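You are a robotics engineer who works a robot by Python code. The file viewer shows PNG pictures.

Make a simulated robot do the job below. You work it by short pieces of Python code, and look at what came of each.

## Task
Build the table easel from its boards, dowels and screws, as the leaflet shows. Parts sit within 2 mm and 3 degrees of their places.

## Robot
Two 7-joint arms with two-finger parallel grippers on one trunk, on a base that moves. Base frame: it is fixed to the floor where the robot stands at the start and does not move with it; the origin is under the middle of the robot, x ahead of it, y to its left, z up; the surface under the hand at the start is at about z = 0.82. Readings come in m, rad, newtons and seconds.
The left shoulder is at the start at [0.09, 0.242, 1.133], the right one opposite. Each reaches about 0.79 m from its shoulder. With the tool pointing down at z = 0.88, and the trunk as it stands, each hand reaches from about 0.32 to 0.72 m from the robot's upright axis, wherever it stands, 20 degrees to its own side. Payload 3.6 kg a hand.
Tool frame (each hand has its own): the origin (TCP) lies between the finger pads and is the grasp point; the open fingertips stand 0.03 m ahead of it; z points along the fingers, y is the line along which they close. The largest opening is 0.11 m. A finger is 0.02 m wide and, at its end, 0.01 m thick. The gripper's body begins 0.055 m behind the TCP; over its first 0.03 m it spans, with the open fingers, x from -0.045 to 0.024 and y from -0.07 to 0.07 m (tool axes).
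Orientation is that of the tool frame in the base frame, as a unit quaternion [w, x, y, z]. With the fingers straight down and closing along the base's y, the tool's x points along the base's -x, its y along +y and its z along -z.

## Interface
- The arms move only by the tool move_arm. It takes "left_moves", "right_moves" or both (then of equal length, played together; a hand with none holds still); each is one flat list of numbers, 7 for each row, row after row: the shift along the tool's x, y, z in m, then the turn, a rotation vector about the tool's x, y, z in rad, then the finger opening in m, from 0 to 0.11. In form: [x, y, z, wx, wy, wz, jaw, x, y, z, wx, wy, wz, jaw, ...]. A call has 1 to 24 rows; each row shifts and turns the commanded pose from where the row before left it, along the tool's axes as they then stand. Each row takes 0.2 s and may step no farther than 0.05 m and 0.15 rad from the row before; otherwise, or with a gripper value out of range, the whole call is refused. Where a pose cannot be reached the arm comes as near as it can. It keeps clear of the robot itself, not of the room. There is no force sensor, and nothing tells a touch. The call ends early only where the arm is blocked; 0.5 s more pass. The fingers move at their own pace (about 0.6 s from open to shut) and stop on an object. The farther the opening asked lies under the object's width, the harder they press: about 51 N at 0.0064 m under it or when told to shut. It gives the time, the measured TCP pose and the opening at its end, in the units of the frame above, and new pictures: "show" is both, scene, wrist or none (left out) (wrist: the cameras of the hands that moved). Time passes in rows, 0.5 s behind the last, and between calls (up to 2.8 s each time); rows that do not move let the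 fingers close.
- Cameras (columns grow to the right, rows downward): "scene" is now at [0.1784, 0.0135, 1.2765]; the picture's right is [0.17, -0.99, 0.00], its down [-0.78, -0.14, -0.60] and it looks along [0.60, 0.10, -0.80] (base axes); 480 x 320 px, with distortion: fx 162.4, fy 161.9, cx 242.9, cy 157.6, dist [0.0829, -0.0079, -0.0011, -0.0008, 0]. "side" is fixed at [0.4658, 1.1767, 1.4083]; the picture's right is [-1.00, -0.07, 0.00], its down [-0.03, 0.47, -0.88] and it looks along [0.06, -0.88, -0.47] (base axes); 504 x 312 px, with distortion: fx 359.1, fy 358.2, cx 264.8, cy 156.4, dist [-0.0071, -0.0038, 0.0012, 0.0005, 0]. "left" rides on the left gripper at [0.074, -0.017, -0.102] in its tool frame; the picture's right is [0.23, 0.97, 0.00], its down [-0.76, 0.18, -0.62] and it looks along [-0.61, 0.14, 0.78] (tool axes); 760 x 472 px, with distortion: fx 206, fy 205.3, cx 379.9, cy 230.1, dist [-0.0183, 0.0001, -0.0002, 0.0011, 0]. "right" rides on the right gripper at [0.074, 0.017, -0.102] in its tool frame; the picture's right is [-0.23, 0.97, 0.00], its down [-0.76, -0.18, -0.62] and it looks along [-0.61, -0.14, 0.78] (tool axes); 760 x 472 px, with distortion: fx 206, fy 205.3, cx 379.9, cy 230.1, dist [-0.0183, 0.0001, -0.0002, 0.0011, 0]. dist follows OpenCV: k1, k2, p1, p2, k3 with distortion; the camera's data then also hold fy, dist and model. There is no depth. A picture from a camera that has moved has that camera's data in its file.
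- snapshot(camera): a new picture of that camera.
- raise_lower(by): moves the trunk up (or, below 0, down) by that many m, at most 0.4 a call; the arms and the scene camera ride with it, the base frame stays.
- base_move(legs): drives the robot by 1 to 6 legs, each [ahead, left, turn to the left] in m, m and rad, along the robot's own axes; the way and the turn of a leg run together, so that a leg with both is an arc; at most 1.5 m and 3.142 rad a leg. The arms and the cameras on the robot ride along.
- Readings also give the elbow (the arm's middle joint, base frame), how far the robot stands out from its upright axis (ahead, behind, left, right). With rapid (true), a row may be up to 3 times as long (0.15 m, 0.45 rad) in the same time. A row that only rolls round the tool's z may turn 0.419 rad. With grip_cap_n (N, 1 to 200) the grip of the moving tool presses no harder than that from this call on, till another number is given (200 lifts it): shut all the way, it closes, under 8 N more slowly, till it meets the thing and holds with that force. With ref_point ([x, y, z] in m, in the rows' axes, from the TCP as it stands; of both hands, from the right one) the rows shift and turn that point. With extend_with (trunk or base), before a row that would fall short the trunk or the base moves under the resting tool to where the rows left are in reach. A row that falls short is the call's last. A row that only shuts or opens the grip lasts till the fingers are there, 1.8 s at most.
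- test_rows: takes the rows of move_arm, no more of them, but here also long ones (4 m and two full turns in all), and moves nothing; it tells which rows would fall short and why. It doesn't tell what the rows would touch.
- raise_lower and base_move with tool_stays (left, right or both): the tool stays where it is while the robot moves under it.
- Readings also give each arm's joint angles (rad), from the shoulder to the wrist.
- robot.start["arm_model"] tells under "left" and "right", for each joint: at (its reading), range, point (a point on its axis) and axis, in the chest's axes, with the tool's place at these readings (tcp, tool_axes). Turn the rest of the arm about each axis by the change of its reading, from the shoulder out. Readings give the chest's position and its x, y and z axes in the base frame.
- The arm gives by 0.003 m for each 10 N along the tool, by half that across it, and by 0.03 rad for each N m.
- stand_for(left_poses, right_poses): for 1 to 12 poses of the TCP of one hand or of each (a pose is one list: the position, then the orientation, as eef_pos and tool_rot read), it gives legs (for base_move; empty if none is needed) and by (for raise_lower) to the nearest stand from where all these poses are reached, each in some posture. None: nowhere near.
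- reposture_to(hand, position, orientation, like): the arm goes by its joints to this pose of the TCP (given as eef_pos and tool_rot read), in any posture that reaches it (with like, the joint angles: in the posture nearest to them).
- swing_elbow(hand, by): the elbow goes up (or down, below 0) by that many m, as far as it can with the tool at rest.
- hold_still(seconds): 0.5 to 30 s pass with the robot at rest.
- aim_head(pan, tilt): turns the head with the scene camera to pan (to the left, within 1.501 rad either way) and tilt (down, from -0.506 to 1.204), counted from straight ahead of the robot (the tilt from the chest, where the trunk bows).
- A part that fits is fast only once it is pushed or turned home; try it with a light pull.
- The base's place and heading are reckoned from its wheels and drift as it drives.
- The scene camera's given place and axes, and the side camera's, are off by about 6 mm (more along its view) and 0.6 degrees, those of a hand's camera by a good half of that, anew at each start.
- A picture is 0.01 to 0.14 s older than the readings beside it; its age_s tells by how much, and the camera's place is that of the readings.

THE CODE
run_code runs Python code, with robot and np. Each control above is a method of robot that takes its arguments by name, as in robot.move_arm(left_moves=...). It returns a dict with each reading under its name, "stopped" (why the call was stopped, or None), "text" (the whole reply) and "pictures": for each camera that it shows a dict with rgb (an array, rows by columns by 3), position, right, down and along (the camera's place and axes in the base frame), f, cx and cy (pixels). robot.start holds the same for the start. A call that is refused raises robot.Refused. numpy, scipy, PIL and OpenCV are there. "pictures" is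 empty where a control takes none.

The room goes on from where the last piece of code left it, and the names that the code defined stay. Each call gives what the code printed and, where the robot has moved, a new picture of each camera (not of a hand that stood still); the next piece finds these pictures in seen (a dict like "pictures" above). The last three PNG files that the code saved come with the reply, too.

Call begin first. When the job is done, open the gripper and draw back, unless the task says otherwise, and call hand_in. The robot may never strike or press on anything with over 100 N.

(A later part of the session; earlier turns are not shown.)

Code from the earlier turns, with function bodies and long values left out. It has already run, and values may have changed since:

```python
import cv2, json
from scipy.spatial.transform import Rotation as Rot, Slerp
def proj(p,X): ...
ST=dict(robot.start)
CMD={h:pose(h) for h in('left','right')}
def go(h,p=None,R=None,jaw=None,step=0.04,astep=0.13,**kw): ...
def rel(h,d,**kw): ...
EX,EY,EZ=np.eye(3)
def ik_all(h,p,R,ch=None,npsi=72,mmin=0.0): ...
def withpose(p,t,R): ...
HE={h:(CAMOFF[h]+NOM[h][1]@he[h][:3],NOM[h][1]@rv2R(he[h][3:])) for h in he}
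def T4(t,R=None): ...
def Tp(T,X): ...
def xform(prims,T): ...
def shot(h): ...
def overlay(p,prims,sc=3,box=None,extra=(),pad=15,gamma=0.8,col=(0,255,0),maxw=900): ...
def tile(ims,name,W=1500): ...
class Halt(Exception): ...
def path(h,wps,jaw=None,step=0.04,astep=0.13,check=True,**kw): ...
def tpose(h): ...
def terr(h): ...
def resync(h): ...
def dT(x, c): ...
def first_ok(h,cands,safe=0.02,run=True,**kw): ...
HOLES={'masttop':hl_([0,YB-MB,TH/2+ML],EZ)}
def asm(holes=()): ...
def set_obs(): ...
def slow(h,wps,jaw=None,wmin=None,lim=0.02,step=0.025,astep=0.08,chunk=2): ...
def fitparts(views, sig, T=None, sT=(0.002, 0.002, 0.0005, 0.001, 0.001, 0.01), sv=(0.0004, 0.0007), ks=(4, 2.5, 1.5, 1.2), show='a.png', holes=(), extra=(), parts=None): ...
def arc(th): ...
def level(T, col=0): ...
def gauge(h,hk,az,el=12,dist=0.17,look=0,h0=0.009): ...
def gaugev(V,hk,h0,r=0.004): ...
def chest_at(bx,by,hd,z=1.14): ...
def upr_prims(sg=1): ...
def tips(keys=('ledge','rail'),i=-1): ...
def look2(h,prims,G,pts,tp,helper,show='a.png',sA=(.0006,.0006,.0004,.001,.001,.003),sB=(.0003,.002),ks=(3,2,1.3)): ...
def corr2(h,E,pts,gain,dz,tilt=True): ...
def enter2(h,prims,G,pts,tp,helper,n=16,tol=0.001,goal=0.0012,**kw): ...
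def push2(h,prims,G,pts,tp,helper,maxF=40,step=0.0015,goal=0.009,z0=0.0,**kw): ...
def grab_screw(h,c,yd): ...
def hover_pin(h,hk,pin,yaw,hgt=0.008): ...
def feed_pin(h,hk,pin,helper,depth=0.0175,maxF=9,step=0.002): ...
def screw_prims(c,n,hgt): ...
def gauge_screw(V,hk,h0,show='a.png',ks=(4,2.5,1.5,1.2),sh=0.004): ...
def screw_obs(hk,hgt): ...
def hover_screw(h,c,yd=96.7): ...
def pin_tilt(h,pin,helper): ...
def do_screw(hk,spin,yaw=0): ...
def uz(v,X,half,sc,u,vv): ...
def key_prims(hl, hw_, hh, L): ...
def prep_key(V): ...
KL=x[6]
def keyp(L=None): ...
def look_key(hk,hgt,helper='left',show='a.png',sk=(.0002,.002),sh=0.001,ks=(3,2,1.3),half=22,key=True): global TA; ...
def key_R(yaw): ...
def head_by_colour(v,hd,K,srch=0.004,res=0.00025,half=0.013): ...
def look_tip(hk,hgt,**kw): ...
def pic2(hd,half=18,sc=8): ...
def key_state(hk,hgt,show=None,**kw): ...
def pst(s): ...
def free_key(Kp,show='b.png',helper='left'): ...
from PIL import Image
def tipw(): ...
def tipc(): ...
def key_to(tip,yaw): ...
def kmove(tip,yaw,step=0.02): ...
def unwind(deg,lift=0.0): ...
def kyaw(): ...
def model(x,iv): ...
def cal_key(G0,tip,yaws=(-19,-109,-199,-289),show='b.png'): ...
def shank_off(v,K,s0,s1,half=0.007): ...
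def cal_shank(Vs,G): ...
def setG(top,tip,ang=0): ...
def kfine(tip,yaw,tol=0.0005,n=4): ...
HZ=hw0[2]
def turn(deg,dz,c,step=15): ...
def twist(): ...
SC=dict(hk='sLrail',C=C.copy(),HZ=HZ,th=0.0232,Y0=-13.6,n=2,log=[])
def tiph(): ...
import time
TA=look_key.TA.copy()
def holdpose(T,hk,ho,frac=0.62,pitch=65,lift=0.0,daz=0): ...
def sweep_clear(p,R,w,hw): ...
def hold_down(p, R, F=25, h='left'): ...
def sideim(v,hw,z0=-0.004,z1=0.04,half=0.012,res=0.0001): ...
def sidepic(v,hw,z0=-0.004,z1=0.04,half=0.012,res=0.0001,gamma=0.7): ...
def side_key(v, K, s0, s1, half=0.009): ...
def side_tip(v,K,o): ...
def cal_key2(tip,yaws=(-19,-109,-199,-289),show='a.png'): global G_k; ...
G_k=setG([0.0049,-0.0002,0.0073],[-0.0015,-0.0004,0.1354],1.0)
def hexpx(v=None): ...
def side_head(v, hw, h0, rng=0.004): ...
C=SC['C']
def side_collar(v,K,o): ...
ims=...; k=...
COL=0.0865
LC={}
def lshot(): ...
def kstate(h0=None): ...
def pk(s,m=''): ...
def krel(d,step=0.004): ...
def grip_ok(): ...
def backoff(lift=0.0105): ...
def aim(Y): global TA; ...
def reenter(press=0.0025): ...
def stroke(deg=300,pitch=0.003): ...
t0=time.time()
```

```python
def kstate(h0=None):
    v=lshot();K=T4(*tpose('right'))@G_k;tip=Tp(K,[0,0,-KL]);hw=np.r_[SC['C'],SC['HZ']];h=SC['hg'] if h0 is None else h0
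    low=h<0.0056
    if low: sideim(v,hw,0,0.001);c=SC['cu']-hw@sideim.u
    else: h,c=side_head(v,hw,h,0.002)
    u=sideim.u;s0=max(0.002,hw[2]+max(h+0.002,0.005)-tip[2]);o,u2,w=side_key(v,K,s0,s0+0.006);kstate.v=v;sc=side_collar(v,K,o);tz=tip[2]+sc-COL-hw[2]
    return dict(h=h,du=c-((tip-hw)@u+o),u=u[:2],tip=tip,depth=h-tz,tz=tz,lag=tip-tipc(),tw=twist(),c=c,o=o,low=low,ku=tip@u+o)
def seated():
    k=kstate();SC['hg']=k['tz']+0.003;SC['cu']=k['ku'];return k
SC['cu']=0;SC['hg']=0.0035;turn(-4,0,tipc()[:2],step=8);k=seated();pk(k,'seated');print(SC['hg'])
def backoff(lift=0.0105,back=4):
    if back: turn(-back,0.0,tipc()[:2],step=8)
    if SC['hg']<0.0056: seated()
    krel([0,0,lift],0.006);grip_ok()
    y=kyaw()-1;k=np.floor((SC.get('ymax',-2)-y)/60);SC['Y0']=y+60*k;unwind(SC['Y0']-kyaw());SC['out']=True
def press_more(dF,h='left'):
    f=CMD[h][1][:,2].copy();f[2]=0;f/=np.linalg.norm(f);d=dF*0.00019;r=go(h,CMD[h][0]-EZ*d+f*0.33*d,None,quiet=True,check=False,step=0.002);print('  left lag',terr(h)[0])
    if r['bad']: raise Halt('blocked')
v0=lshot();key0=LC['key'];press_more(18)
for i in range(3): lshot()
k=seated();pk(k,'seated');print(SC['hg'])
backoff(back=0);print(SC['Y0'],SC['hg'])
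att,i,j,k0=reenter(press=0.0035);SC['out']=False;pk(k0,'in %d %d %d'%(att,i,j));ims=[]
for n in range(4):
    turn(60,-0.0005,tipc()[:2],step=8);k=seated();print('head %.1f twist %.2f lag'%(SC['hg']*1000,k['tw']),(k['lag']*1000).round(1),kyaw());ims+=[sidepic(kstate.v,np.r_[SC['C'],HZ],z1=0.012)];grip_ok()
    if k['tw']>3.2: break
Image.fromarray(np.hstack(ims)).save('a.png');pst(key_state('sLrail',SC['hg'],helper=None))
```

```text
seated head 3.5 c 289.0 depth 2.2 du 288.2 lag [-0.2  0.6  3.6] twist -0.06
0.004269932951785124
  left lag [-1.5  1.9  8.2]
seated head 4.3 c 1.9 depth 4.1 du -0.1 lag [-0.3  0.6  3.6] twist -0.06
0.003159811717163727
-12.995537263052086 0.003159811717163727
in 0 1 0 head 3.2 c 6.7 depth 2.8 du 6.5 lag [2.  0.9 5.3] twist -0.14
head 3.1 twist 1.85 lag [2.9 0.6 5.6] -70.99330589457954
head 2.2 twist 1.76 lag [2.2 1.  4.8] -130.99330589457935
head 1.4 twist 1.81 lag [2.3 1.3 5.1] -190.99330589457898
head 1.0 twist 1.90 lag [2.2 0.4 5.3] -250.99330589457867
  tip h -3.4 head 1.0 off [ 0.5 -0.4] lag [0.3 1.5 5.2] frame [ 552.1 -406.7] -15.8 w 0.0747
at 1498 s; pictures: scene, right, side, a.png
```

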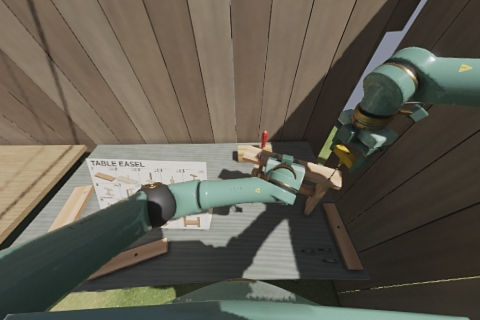

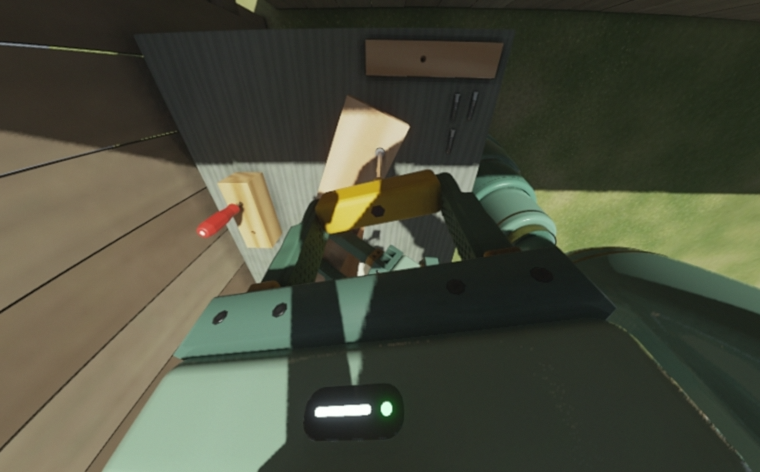

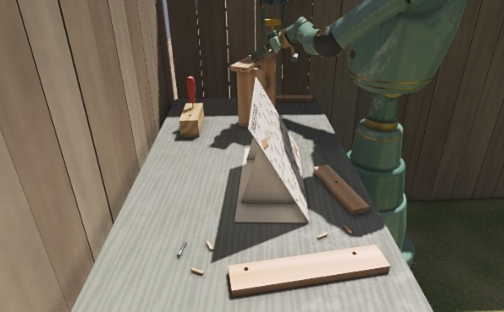

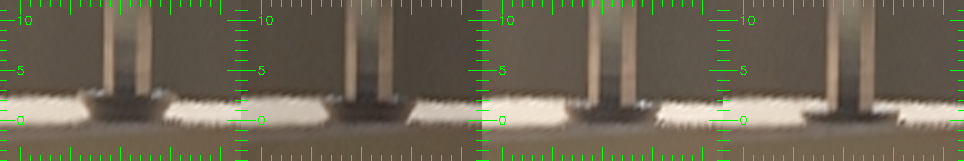

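```python
def kstate(h0=None):
    v=lshot();K=T4(*tpose('right'))@G_k;tip=Tp(K,[0,0,-KL]);hw=np.r_[SC['C'],SC['HZ']];h=SC['hg'] if h0 is None else h0
    low=h<0.0056
    if low: sideim(v,hw,0,0.001);c=(SC['cp']-hw)@sideim.u
    else: h,c=side_head(v,hw,h,0.002)
    u=sideim.u;s0=max(0.002,hw[2]+max(h+0.002,0.005)-tip[2]);o,u2,w=side_key(v,K,s0,s0+0.006);kstate.v=v;sc=side_collar(v,K,o);tz=tip[2]+sc-COL-hw[2]
    return dict(h=h,du=c-((tip-hw)@u+o),u=u[:2],tip=tip,depth=h-tz,tz=tz,lag=tip-tipc(),tw=twist(),c=c,o=o,low=low,kp=tip+o*u)
def seated():
    k=kstate();SC['hg']=k['tz']+0.003;SC['cp']=k['kp'];return k
SC['cp']=tipw();ims=[]
for n in range(5):
    turn(15,-0.0001,tipc()[:2],step=5);k=seated();s=key_state('sLrail',0.001,helper=None);print('head %.1f twist %.2f lag'%(SC['hg']*1000,k['tw']),(k['lag']*1000).round(1),round(kyaw()),'frame',round(s['yaw'],2),(s['hw'][:2]*1000).round(1));ims+=[sidepic(kstate.v,np.r_[SC['C'],HZ],z1=0.012)];grip_ok()
    if k['tw']>3.0: break
Image.fromarray(np.hstack(ims)).save('a.png')
```

```text
head 0.9 twist 1.92 lag [1.6 0.4 5.6] -266 frame -15.81 [ 551.5 -406.8]
head 0.7 twist 2.10 lag [1.3 0.6 5.7] -281 frame -15.86 [ 551.6 -406.6]
head 0.8 twist 1.95 lag [2.2 0.4 5.2] -296 frame -15.68 [ 552.1 -406.8]
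head 0.5 twist 2.10 lag [2.  1.2 5.4] -311 frame -15.53 [ 552.1 -406.5]
head 0.8 twist 2.17 lag [0.9 0.4 5.8] -326 frame -15.54 [ 551.2 -407. ]
at 1503 s; pictures: scene, right, side, a.png
```

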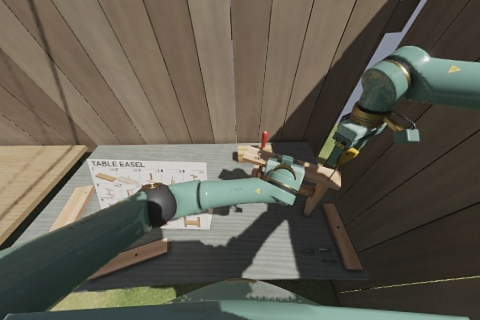

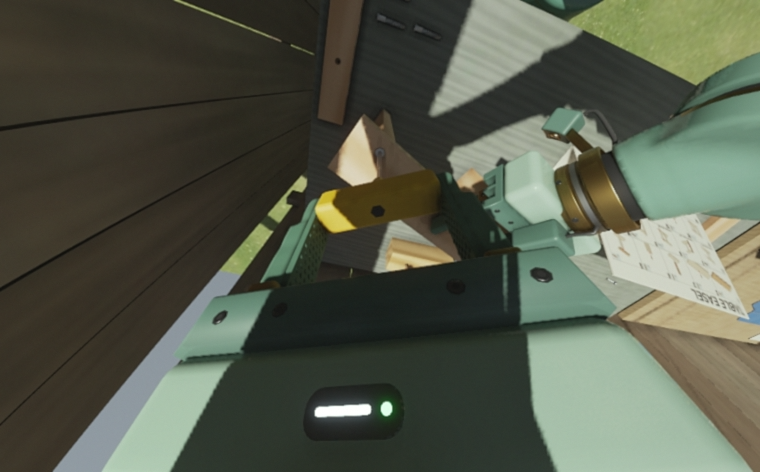

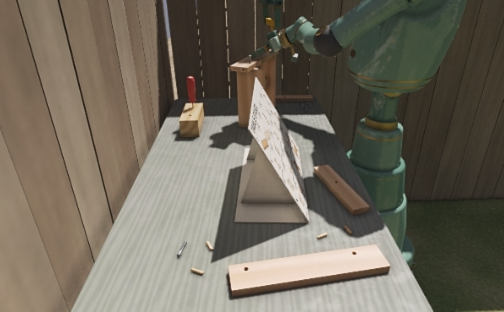

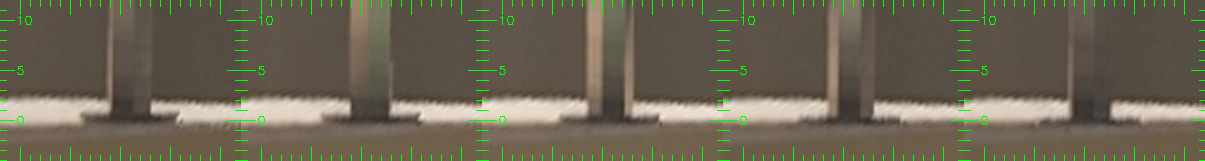

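```python
SC['C']=s['hw'][:2]+SC['off']
backoff();print(SC['Y0'],SC['hg'])
att,i,j,k0=reenter(press=0.0035);SC['out']=False;pk(k0,'in %d %d %d'%(att,i,j));ims=[]
for n in range(9):
    turn(10,-0.00008,tipc()[:2],step=5);k=seated();print('head %.1f twist %.2f lag'%(SC['hg']*1000,k['tw']),(k['lag']*1000).round(1),round(kyaw()));ims+=[sidepic(kstate.v,np.r_[SC['C'],HZ],z1=0.012)];grip_ok()
    if k['tw']>2.9: break
Image.fromarray(np.hstack(ims[-6:])).save('a.png');pst(key_state('sLrail',0.001,helper=None))
```

```text
-22.99330589457827 0.0007079493828817647
   miss head 0.7 c -1.2 depth 0.6 du -2.6 lag [1.2 0.7 6.8] twist 0.26
in 1 1 0 head 0.7 c -1.3 depth 3.0 du -0.9 lag [2.5 0.2 4.9] twist 0.23
head 0.5 twist 2.08 lag [1.8 1.  4.7] -31
head 0.4 twist 1.88 lag [2.  0.6 5.3] -41
head 0.3 twist 2.16 lag [2.6 1.2 5.1] -51
head 0.4 twist 2.24 lag [2.8 1.3 5.2] -61
head 0.3 twist 2.07 lag [2.9 1.  4.8] -71
head -0.2 twist 2.27 lag [1.7 1.9 5.3] -81
head 0.2 twist 2.34 lag [1.9 0.3 4.7] -91
head 0.1 twist 3.06 lag [0.7 2.  4.5] -101
  tip h -5.1 head 0.8 off [0.5 0.6] lag [0.4 2.  4.5] frame [ 549.8 -405.8] -16.23 w 0.0747
at 1525 s; pictures: scene, right, side, a.png
```

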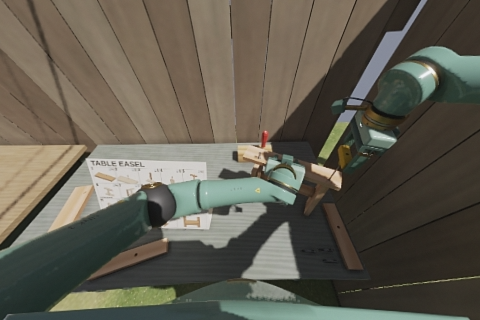

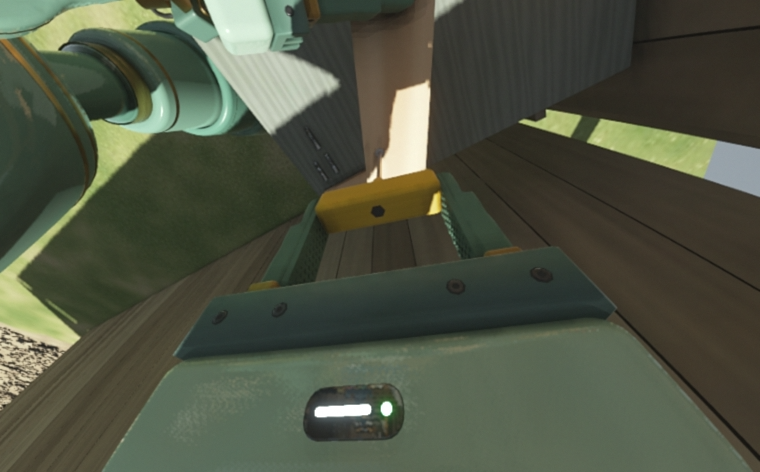

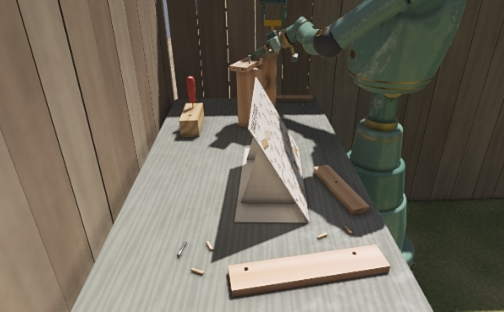

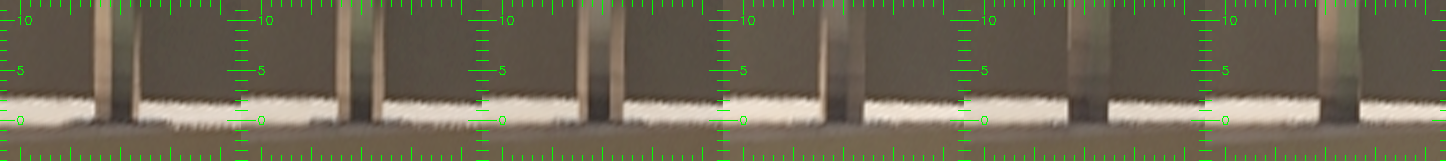

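```python
for n in range(2):
    turn(4,0,tipc()[:2],step=2);k=seated();s=key_state('sLrail',0.001,helper=None);print('head %.1f twist %.2f lag'%(SC['hg']*1000,k['tw']),(k['lag']*1000).round(1),round(kyaw()),'frame',round(s['yaw'],2),(s['hw'][:2]*1000).round(1),ST['right_width']);grip_ok()
    if k['tw']>3.8: break
```

```text
head -0.0 twist 3.01 lag [-0.7  2.8  5. ] -105 frame -16.09 [ 549.2 -404.7] 0.0747
head 0.2 twist 2.68 lag [-1.2  2.7  4.2] -109 frame -16.02 [ 549.5 -404.7] 0.0747
at 1526 s; pictures: scene, right, side
```

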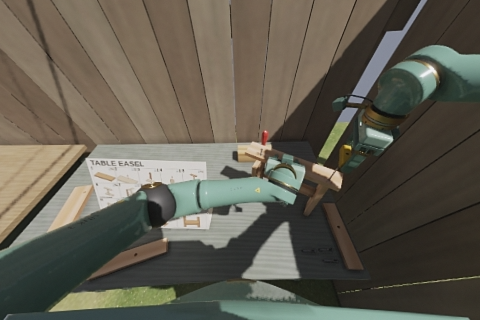

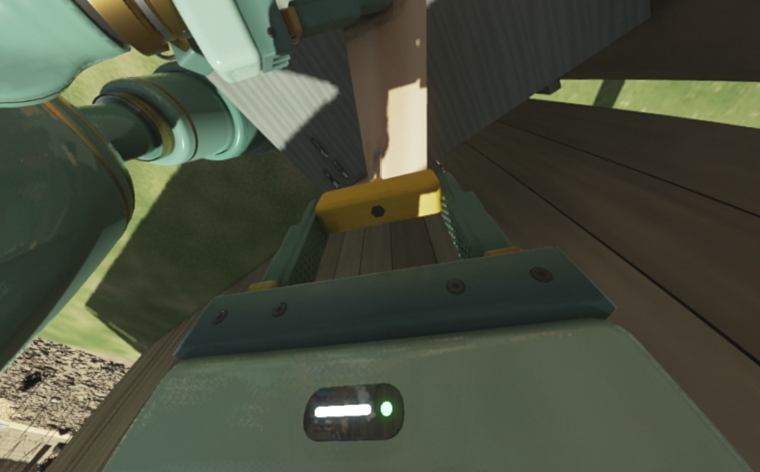

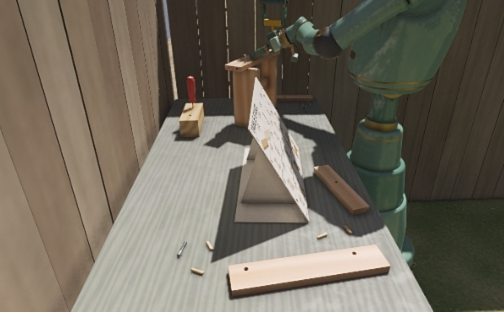

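```python
Image.fromarray(shot('left')['rgb']).save('c.png');print(terr('left'))
turn(-3.5,0,tipc()[:2],step=2);print(twist())
krel([0,0,0.012],0.004);grip_ok();print(terr('right'))
f=CMD['left'][1][:,2].copy();f[2]=0;f/=np.linalg.norm(f)
go('left',CMD['left'][0]+EZ*0.009-f*0.003,None,quiet=True,check=False,step=0.003);go('left',CMD['left'][0]+EZ*0.035-f*0.03,None,quiet=True,check=False);print(terr('left'))
krel([0,0,0.03],0.02)
V=[shot('right'),shot('left')];prep_key(V);hw=Tp(look_key.TA,HOLES['sLrail'][1])
tile([overlay(p,xform(asm(),dT(np.r_[0,0,0,0,0,np.radians(-12)],hw)@look_key.TA),maxw=730,gamma=0.7) for p in V],'a.png')
```

```text
(array([-2.4,  2.2,  8.3]), array([-0.3 , -1.3 ,  0.08]))
-0.15507996647799402
(array([-0.9,  0. , -0.1]), array([-0.04, -0.28, -0.17]))
(array([ 1.9,  0.4, -1. ]), array([-0.04, -0.11,  0.18]))
at 1532 s; pictures: scene, right, left, side, c.png, a.png
```

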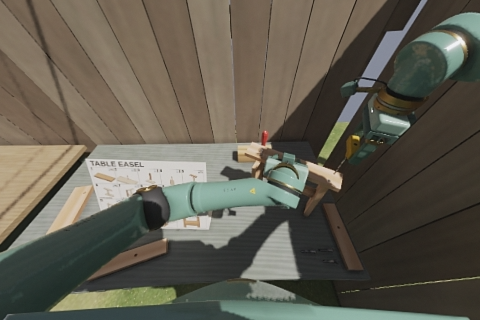

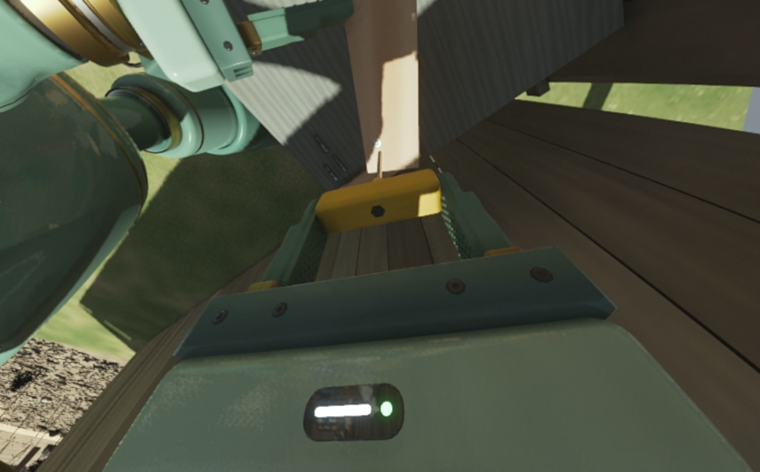

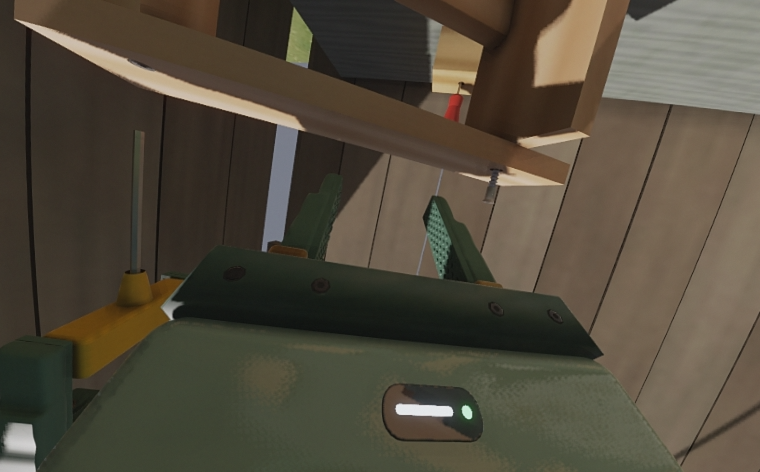

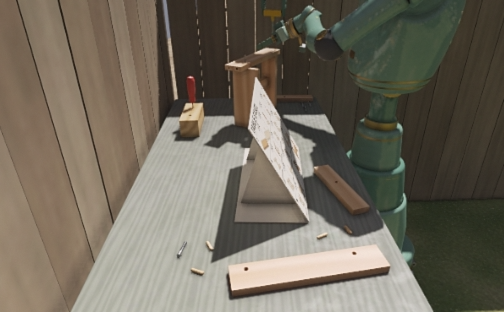

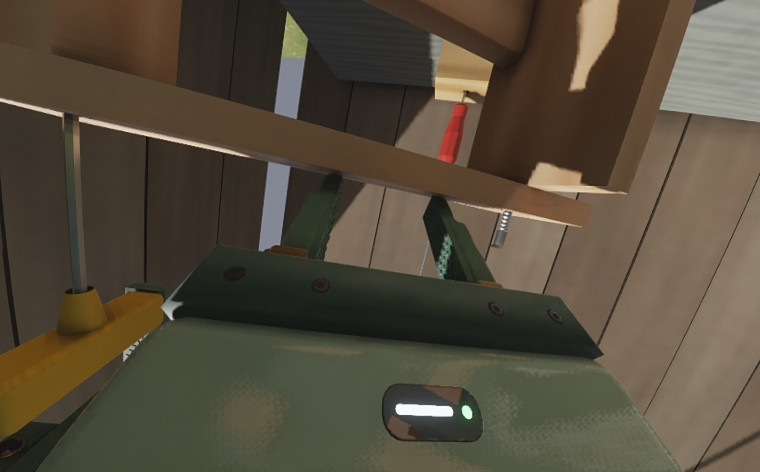

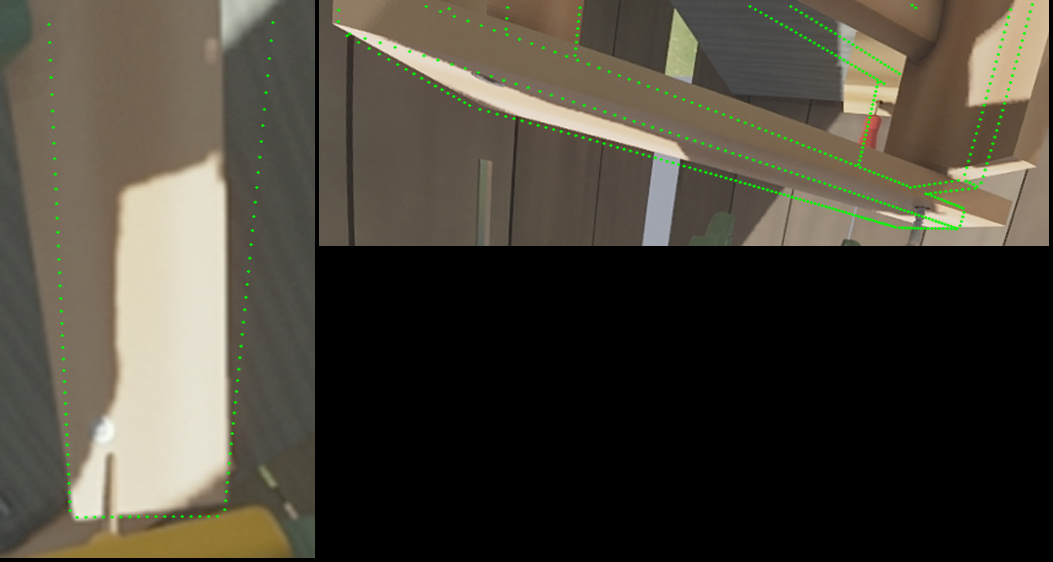

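```python
T0=dT(np.r_[0,0,0,0,0,np.radians(-7)],hw)@look_key.TA
TA=level(fitparts(V,{},T=T0,sT=(.005,.005,.001,.002,.002,.05),ks=(10,6,4,2.5,1.5,1.2),holes=['sLrail']));set_obs();screw_obs('sLrail',0);screw_obs('sLledge',0.03)
print('yaw',np.degrees(np.arctan2(TA[1,1],TA[0,1])),Tp(TA,HOLES['sLrail'][1]),Tp(TA,HOLES['sLledge'][1]))
hw2=Tp(TA,HOLES['sLledge'][1])
for y in (4,-100,-200,-326):
    p,R=key_to(hw2+[0,0,0.03],y);o=ik_all('right',p,R,npsi=36);print(y,round(max([x[0] for x in o] or [-1]),2))
for daz in (0,-15):
    p,R=holdpose(TA,'sLledge','sLrail',0.6,60,daz=daz);o=ik_all('left',p,R,npsi=36);print(p,round(max([x[0] for x in o] or [-1]),2),sweep_clear(p,R,0.06,hw2))
```

```text
fit: pts [(87, 93), (281, 347)] med px 0.24
  frame [-5.5  1.3 -1.8] [ 0.01 -0.32  1.43] sd [0.3 0.3 0.3]
yaw -21.586434247991782 [ 0.546  -0.4049  1.0822] [ 0.6364 -0.1774  1.0819]
4 0.59
-100 0.69
-200 0.65
-326 0.57
[ 0.5789 -0.3126  1.104 ] 0.26 0.03072396507747236
[ 0.5817 -0.3076  1.104 ] 0.38 0.015601991057553957
at 1532 s; pictures: a.png
```

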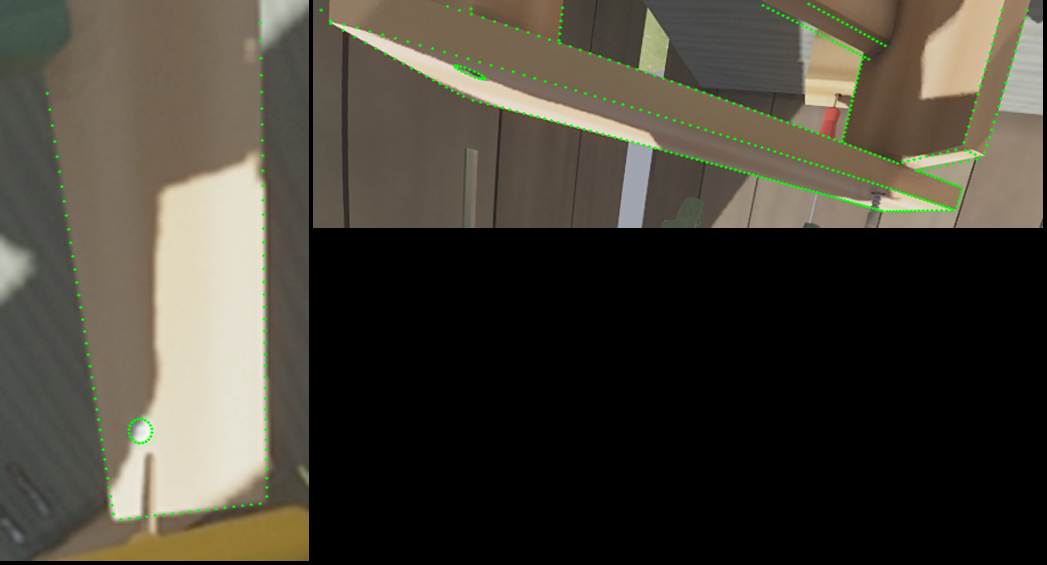

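```python
pH,RH=holdpose(TA,'sLledge','sLrail',0.6,60);f=RH[:,2]*[1,1,0];f/=np.linalg.norm(f)
wp=first_ok('left',[[(CMD['left'][0]-f*0.05,None),(pH-f*0.09+[0,0,0.02],RH)]],run=False,safe=0.003);slow('left',wp,lim=0.003)
krel([0,0,0.05],0.025);t=tipc()
wp=first_ok('right',[[key_to(np.r_[t[:2]+f[:2]*0.04,t[2]],-105),key_to(np.r_[hw2[:2]+f[:2]*0.04,t[2]],-60),key_to(np.r_[hw2[:2],hw2[2]+0.05],-10)]],run=False,safe=0.003);slow('right',wp,lim=0.003)
wp=first_ok('left',[[(pH+[0,0,0.02],RH)]],run=False,safe=0.003);slow('left',wp,lim=0.003)
resync('left');hold_down(pH,RH,F=30)
SC.update(hk='sLledge',HZ=hw2[2],C=hw2[:2].copy(),hg=0.029,ims=[],n=0,out=True,Y0=-4,b3=np.zeros(3))
kmove(hw2+[0,0,0.036],-4);s=key_state('sLledge',0.029,helper=None,show='b.png');pst(s);SC['C']=s['hw'][:2]+SC['off']
v=lshot();Image.fromarray(sidepic(v,np.r_[SC['C'],SC['HZ']],z1=0.13,res=0.00015)).save('a.png')
```

```text
ok, clearance 0.058
left at [ 0.4936 -0.2783  1.1252] [ 0.81  -0.014 -1.525  1.815  0.332 -1.681  1.728] elb [0.334, 0.067, 1.1781] clear 0.171 leaflet w 0.0601
ok, clearance 0.107
right at [ 0.6422 -0.1781  1.2692] [ 1.908  0.173 -1.953  1.105 -1.639  1.747 -2.56 ] elb [0.4617, -0.3966, 1.4864] clear 0.299 sLledge w 0.0747
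ok, clearance 0.018
left at [ 0.5784 -0.3105  1.1256] [ 0.956 -0.14  -1.499  1.443  0.347 -1.379  1.628] elb [0.3634, 0.0325, 1.2189] clear 0.158 asm w 0.0601
  hold: z above nominal 1.4 mm, lag [ 0.2 -1.3  4.9] F~26
  tip h 36.7 head 28.7 off [ 0.1 -0. ] lag [ 0.4 -0.6  1. ] frame [ 637.6 -177.7] -21.56 w 0.0747
at 1550 s; pictures: scene, right, left, side, b.png, a.png
```

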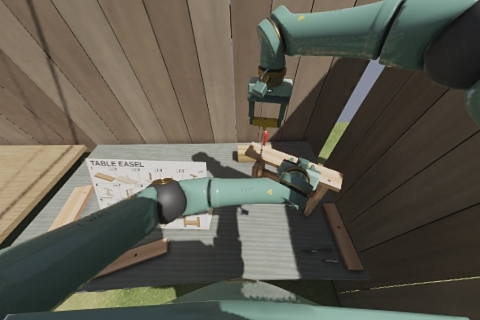

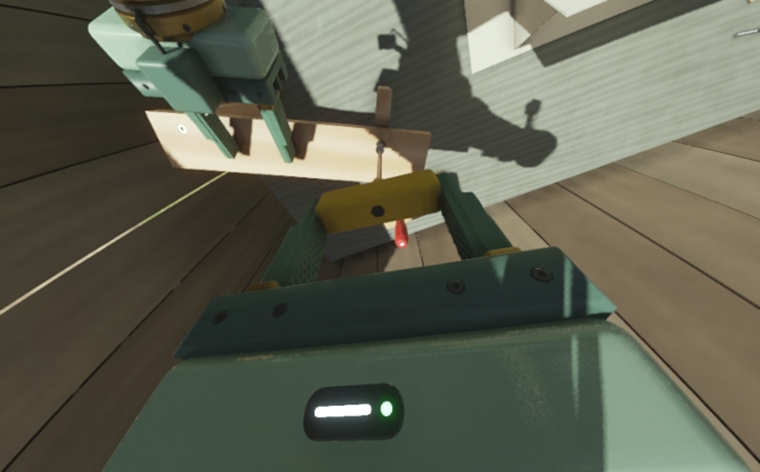

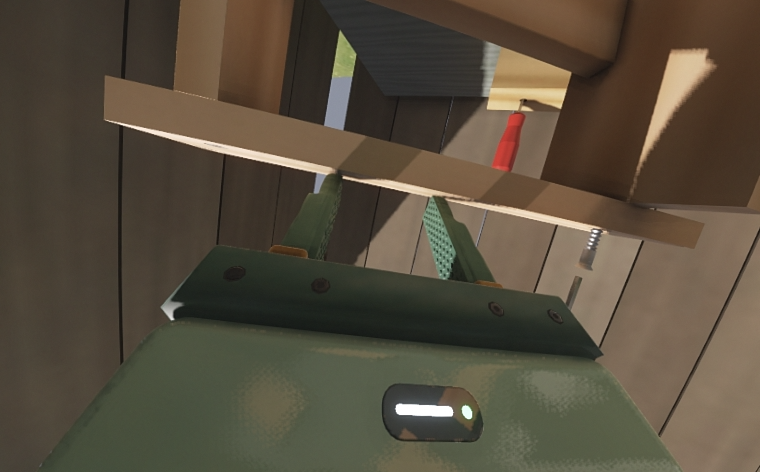

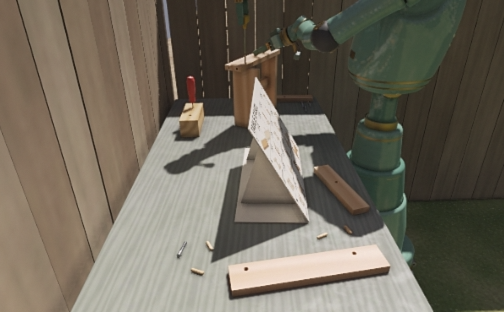

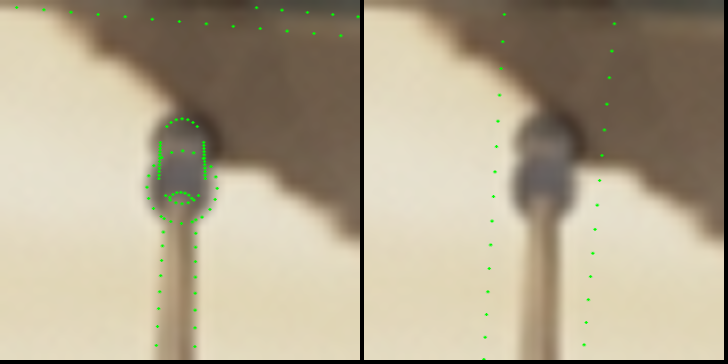

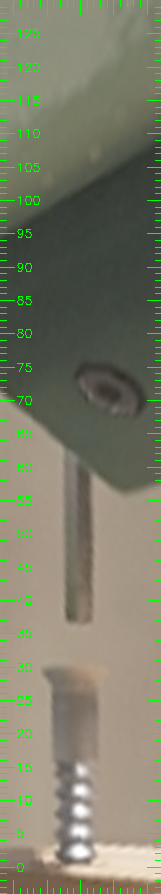

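```python
SC.update(collar=False,zb=0.0,nz=0)
def kstate(h0=None,hover=False):
    v=lshot();K=T4(*tpose('right'))@G_k;tip=Tp(K,[0,0,-KL]);hw=np.r_[SC['C'],SC['HZ']];h=SC['hg'] if h0 is None else h0
    low=h<0.0056
    if low: sideim(v,hw,0,0.001);c=(SC['cp']-hw)@sideim.u
    else: h,c=side_head(v,hw,h,0.002)
    u=sideim.u;s0=max(0.002,hw[2]+max(h+0.002,0.005)-tip[2]);o,u2,w=side_key(v,K,s0,s0+0.006);kstate.v=v;tz=tip[2]-hw[2]
    if SC['collar']: tz+=side_collar(v,K,o)-COL
    else:
        if hover and not low:
            z=side_tip2(v,K,o,max(-0.003,h+0.0008-tz))
            if z is not None and abs(z-SC['zb'])<0.002: SC['nz']+=1;SC['zb']+=(z-SC['zb'])/min(SC['nz'],6);tz+=z-SC['zb']
        tz+=SC['zb']
    return dict(h=h,du=c-((tip-hw)@u+o),u=u[:2],tip=tip,depth=h-tz,tz=tz,lag=tip-tipc(),tw=twist(),c=c,o=o,low=low,kp=tip+o*u)
def side_tip2(v,K,o,smin):
    a=K[:3,2];tip=Tp(K,[0,0,-KL]);d=tip-v['position'];u=np.cross(d,a);u/=np.linalg.norm(u);g=o+np.arange(-0.0016,0.0017,0.0002);ss=np.arange(smin-0.0003,0.0035,0.0001)
    if len(ss)<12: return None
    X=(tip+ss[:,None,None]*a+g[None,:,None]*u).reshape(-1,3);uv=proj(v,X).reshape(len(ss),len(g),2).astype(np.float32)
    im=cv2.remap(np.asarray(v['rgb']).astype(np.float32),uv[...,0],uv[...,1],cv2.INTER_CUBIC);gr=np.linalg.norm(im[6:]-im[:-6],axis=2).mean(1);i=gr.argmax()
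    return ss[3:-3][i] if gr[i]>8 and i>0 else None
SC['hg']=0.0292;C=SC['C'];HZ=SC['HZ']
kmove(np.r_[C,HZ+0.032],-4);k=kstate(hover=True);pk(k,'hover');print(SC['zb'],k['u']);s=key_state('sLledge',0.029,helper=None,show='b.png',half=12);pst(s);print(look_key.x[7:9],(look_key.head-s['hw'])*1000)
Image.fromarray(sidepic(kstate.v,np.r_[C,HZ],z1=0.04)).resize((482,882)).save('a.png')
```

```text
hover head 29.9 c -0.8 depth -2.8 du -1.2 lag [ 1.4 -0.3  1.3] twist -0.18
-0.0006382678324139642 [ 0.5346 -0.8451]
  tip h 33.0 head 28.6 off [1.7 0.4] lag [ 1.  -0.3  1.4] frame [ 638.3 -178.2] -21.52 w 0.0747
[0.0009 0.006 ] [-0.2265  0.1635 28.5833]
at 1550 s; pictures: scene, right, side, b.png, a.png
```

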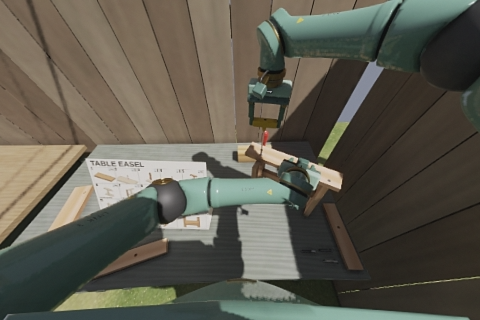

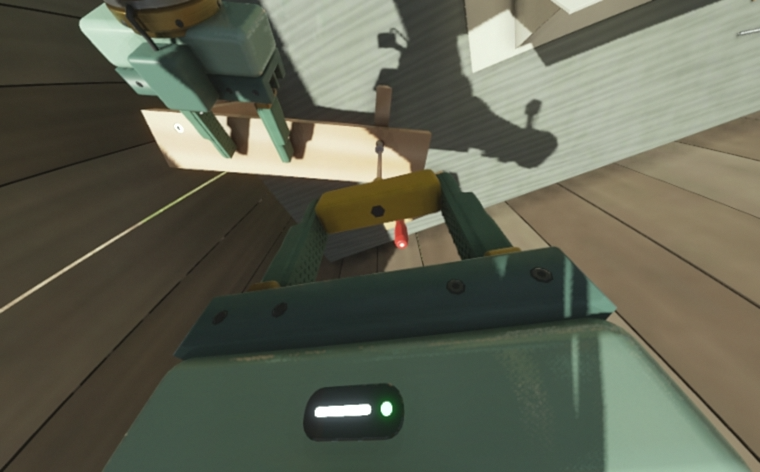

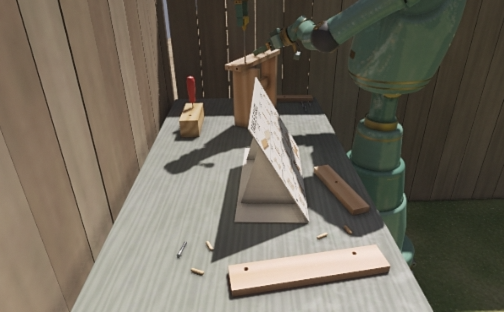

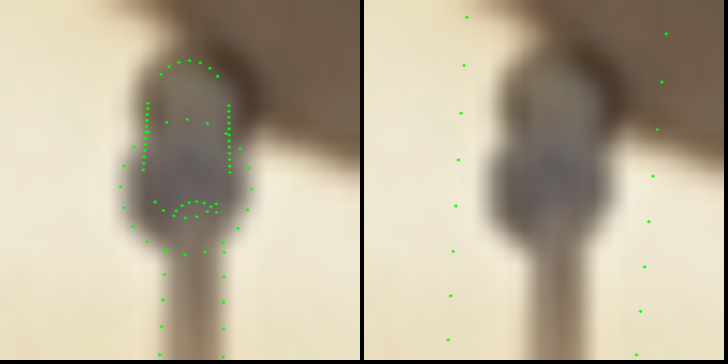

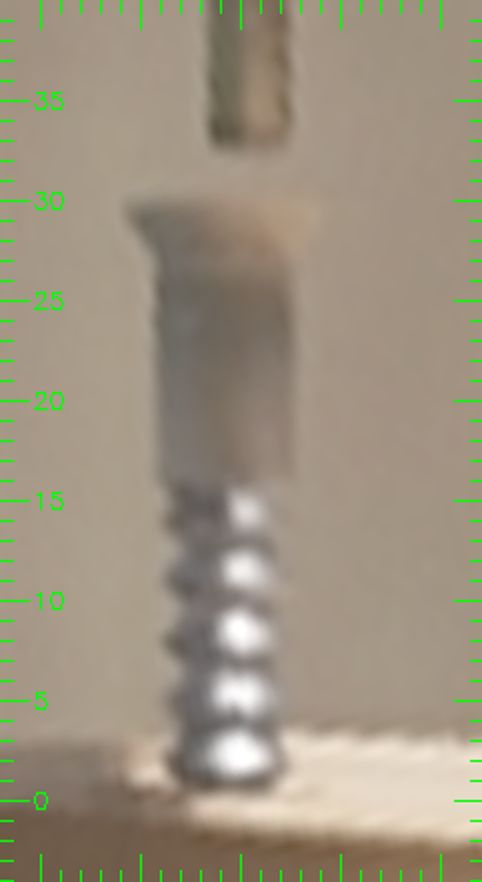

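```python
def aim(Y):
    global TA
    kmove(np.r_[SC['C'],SC['HZ']+SC['hg']+0.0025]+SC['b3'],Y)
    for i in range(3):
        k=kstate(hover=True);s=key_state(SC['hk'],max(SC['hg'],0.001),helper=None);d=SC['off']-s['off'];u=k['u'];e=k['du']-d@u
        if abs(e)<0.0015: d=d+u*e*0.8
        SC['C']=SC['C']+0.5*(s['hw'][:2]+SC['off']-SC['C']);TA=look_key.TA.copy();SC['fr']=(s['hw'][:2],s['yaw'])
        if np.linalg.norm(d)>0.005: raise Halt('aim off by %s'%d)
        if np.linalg.norm(d)<0.0014 and k['depth']<-0.0003: break
        krel(np.r_[d,k['depth']+0.0025])
    else: raise Halt('aim does not settle')
    SC['b3']+=0.5*(tipc()+np.r_[d,k['depth']+0.0025]-np.r_[SC['C'],SC['HZ']+SC['hg']+0.0025]-SC['b3']);return d,k,i
def reenter(press=0.003):
    for att in range(4):
        d,k,i=aim(SC['Y0']+2);p0,R0=CMD['right'];p1=p0+np.r_[d,k['depth']+0.0008]
        r=path('right',[(p1,R0,None,0.003),(p1,R0),(p1-[0,0,0.0038+press],R0,None,0.0025)],check=False,quiet=True)
        if r['bad']: raise Halt('blocked')
        for j in range(4):
            k=kstate()
            if k['depth']>(0.0024 if SC['collar'] else 0.0021): return att,i,j,k
            if j<3: turn(20,0,tipc()[:2],step=7)
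        pk(k,'   miss');krel([0,0,0.0095]);unwind(SC['Y0']-kyaw())
    raise Halt('no entry')
def stroke(deg=300,pitch=0.003):
    if not SC.get('out'): backoff()
    att,i,j,k0=reenter();SC['out']=False;deg=min(deg,kyaw()+326)
    turn(deg,-pitch*deg/360,tipc()[:2]);exp=k0['h']-pitch*deg/360;SC['n']+=1
    if exp<0.0052:
        SC['hg']=exp;SC['cp']=tipw();k=kstate();SC['cp']=k['kp']
    else: k=kstate(exp+0.0007);SC['hg']=k['h'];SC['cp']=k['kp']
    pk(k,'stroke %d tries %d/%d/%d deg %.0f from %.1f frame %s %.2f b %s |'%(SC['n'],att,i,j,deg,k0['h']*1000,(SC['fr'][0]*1000).round(1),SC['fr'][1],(SC['b3']*1000).round(1)))
    SC['ims'].append(sidepic(kstate.v,np.r_[SC['C'],SC['HZ']],z1=0.032));Image.fromarray(np.hstack(SC['ims'][-6:])).save('a.png');grip_ok()
    if k['h']>exp+0.0012 or k['depth']<(0.002 if SC['collar'] else 0.0013): raise Halt('stroke did not bite')
def backoff(lift=0.0105,back=4):
    if back: turn(-back,0.0,tipc()[:2],step=8)
    krel([0,0,lift],0.006);grip_ok()
    y=kyaw()-1;k=np.floor((SC.get('ymax',-2)-y)/60);SC['Y0']=y+60*k;unwind(SC['Y0']-kyaw());SC['out']=True
SC['hg']=0.0299
for i in range(2): stroke()
```

```text
stroke 1 tries 0/0/0 deg 300 from 30.3 frame [ 637.7 -177.5] -21.37 b [-0.4 -0.2  0.5] | head 27.6 c -0.2 depth 2.6 du 0.2 lag [0.2 1.2 2.4] twist 0.25
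stroke 2 tries 0/0/0 deg 300 from 27.5 frame [ 637.3 -177.6] -21.43 b [-0.9  0.2 -1.1] | head 25.0 c -0.6 depth 3.1 du -0.2 lag [ 0.9 -1.   5.4] twist 0.56
at 1568 s; pictures: scene, right, side, a.png
```

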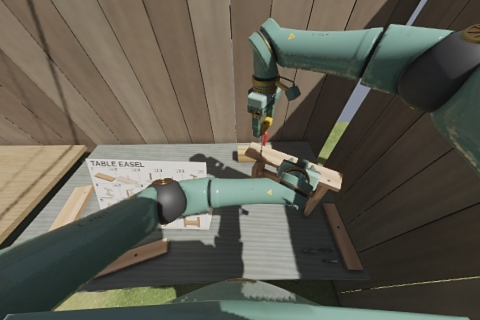

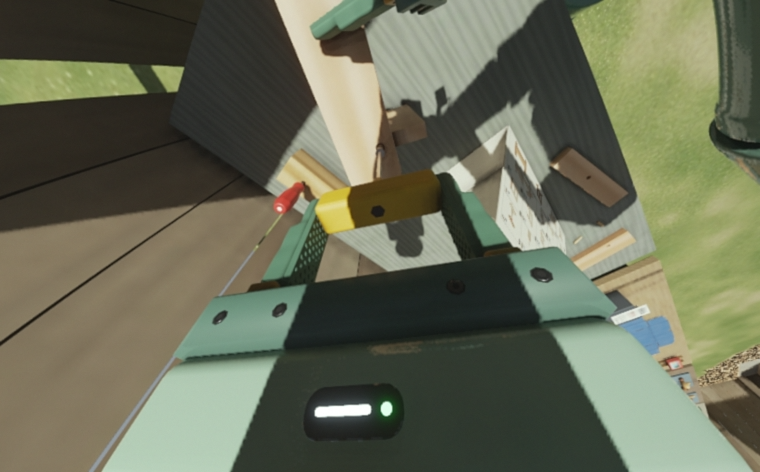

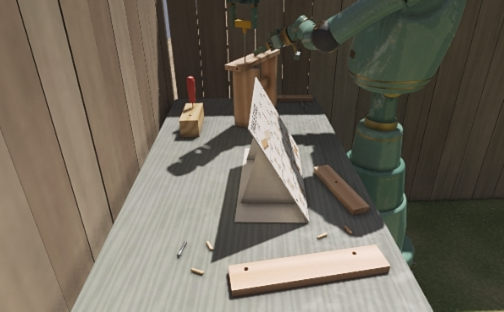

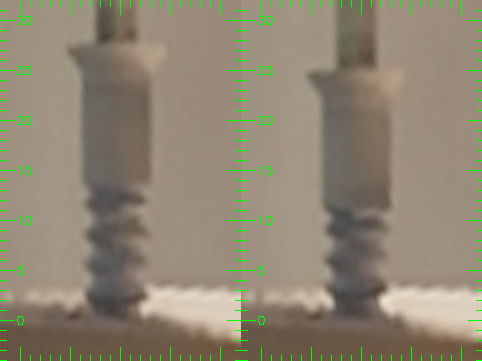

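```python
t0=time.time()
for i in range(5): stroke()
print(time.time()-t0,terr('left'))
```

```text
stroke 3 tries 0/1/0 deg 274 from 25.0 frame [ 637.1 -177.5] -21.79 b [-0.7  0.3 -1.7] | head 22.5 c 0.2 depth 3.0 du -0.6 lag [-0.2 -1.6  5. ] twist 0.83
stroke 4 tries 0/0/0 deg 300 from 22.6 frame [ 637.7 -177.2] -21.65 b [-0.6  0.7 -2.5] | head 20.2 c 0.0 depth 3.1 du 0.0 lag [ 0.  -1.7  6.4] twist 1.16
stroke 5 tries 0/0/0 deg 300 from 20.3 frame [ 638.4 -177.1] -21.56 b [-0.6  0.4 -2.3] | head 17.7 c -0.4 depth 2.5 du 0.1 lag [ 1.  -1.2  5.5] twist 1.42
stroke 6 tries 0/0/0 deg 300 from 17.7 frame [ 637.  -176.7] -21.70 b [-0.4  0.2 -3.1] | head 15.1 c 0.2 depth 3.4 du 0.1 lag [ 0.2 -0.9  6.2] twist 1.39
stroke 7 tries 0/0/0 deg 300 from 15.1 frame [ 637.4 -177.2] -21.58 b [-0.6 -0.2 -3.1] | head 12.7 c 0.0 depth 2.4 du -0.3 lag [ 1.6 -0.1  6.7] twist 1.41
209.29802417755127 (array([ 0.3, -1. ,  4.8]), array([-0.34, -0.76, -0.08]))
at 1622 s; pictures: scene, right, side, a.png
```

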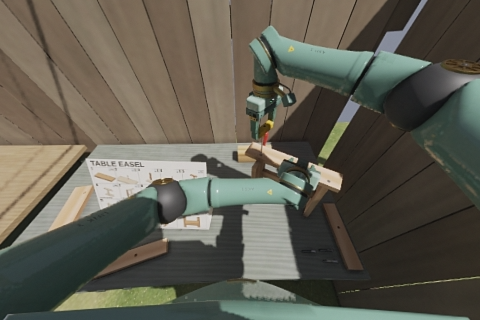

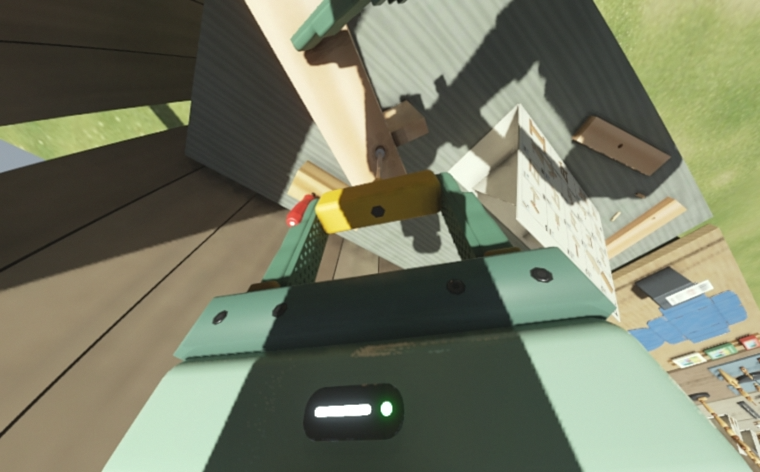

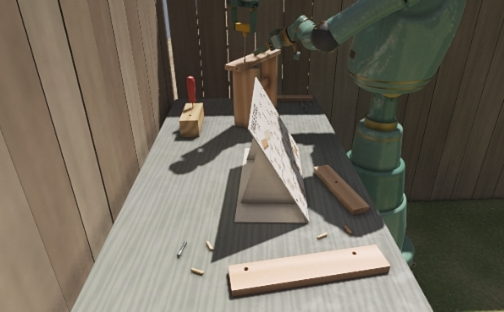

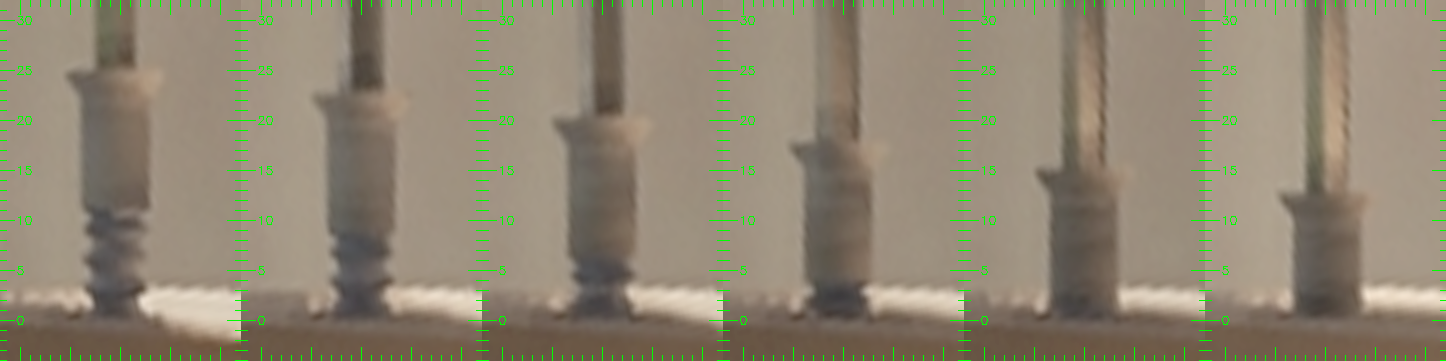

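```python
turn(-4,0,tipc()[:2],step=8);backoff(back=0);press_more(18)
for i in range(3): lshot()
for i in range(4): stroke()
```

```text
left lag [-0.4 -2.5  8. ]
stroke 8 tries 0/1/0 deg 300 from 12.9 frame [ 638.4 -177.9] -22.38 b [ 0.3 -0.2 -3.5] | head 10.3 c -0.4 depth 4.1 du -0.0 lag [-0.8 -0.3  5.8] twist 1.57
stroke 9 tries 0/0/0 deg 300 from 10.3 frame [ 638. -177.] -22.35 b [ 0.8  0.1 -4.3] | head 7.8 c -0.4 depth 3.0 du -0.3 lag [-1.6 -1.4  8.1] twist 1.79
stroke 10 tries 0/0/0 deg 275 from 7.7 frame [ 638.5 -177.2] -22.63 b [ 0.3  0.3 -4.9] | head 5.5 c -0.2 depth 3.1 du 0.5 lag [ 0.3 -0.2  8.5] twist 1.64
stroke 11 tries 0/0/0 deg 300 from 5.5 frame [ 638.5 -176.9] -22.47 b [ 0.4  0.5 -4.8] | head 3.0 c 0.5 depth 2.7 du 1.4 lag [-1.  -1.7  8. ] twist 1.92
at 1667 s; pictures: scene, right, side, a.png
```

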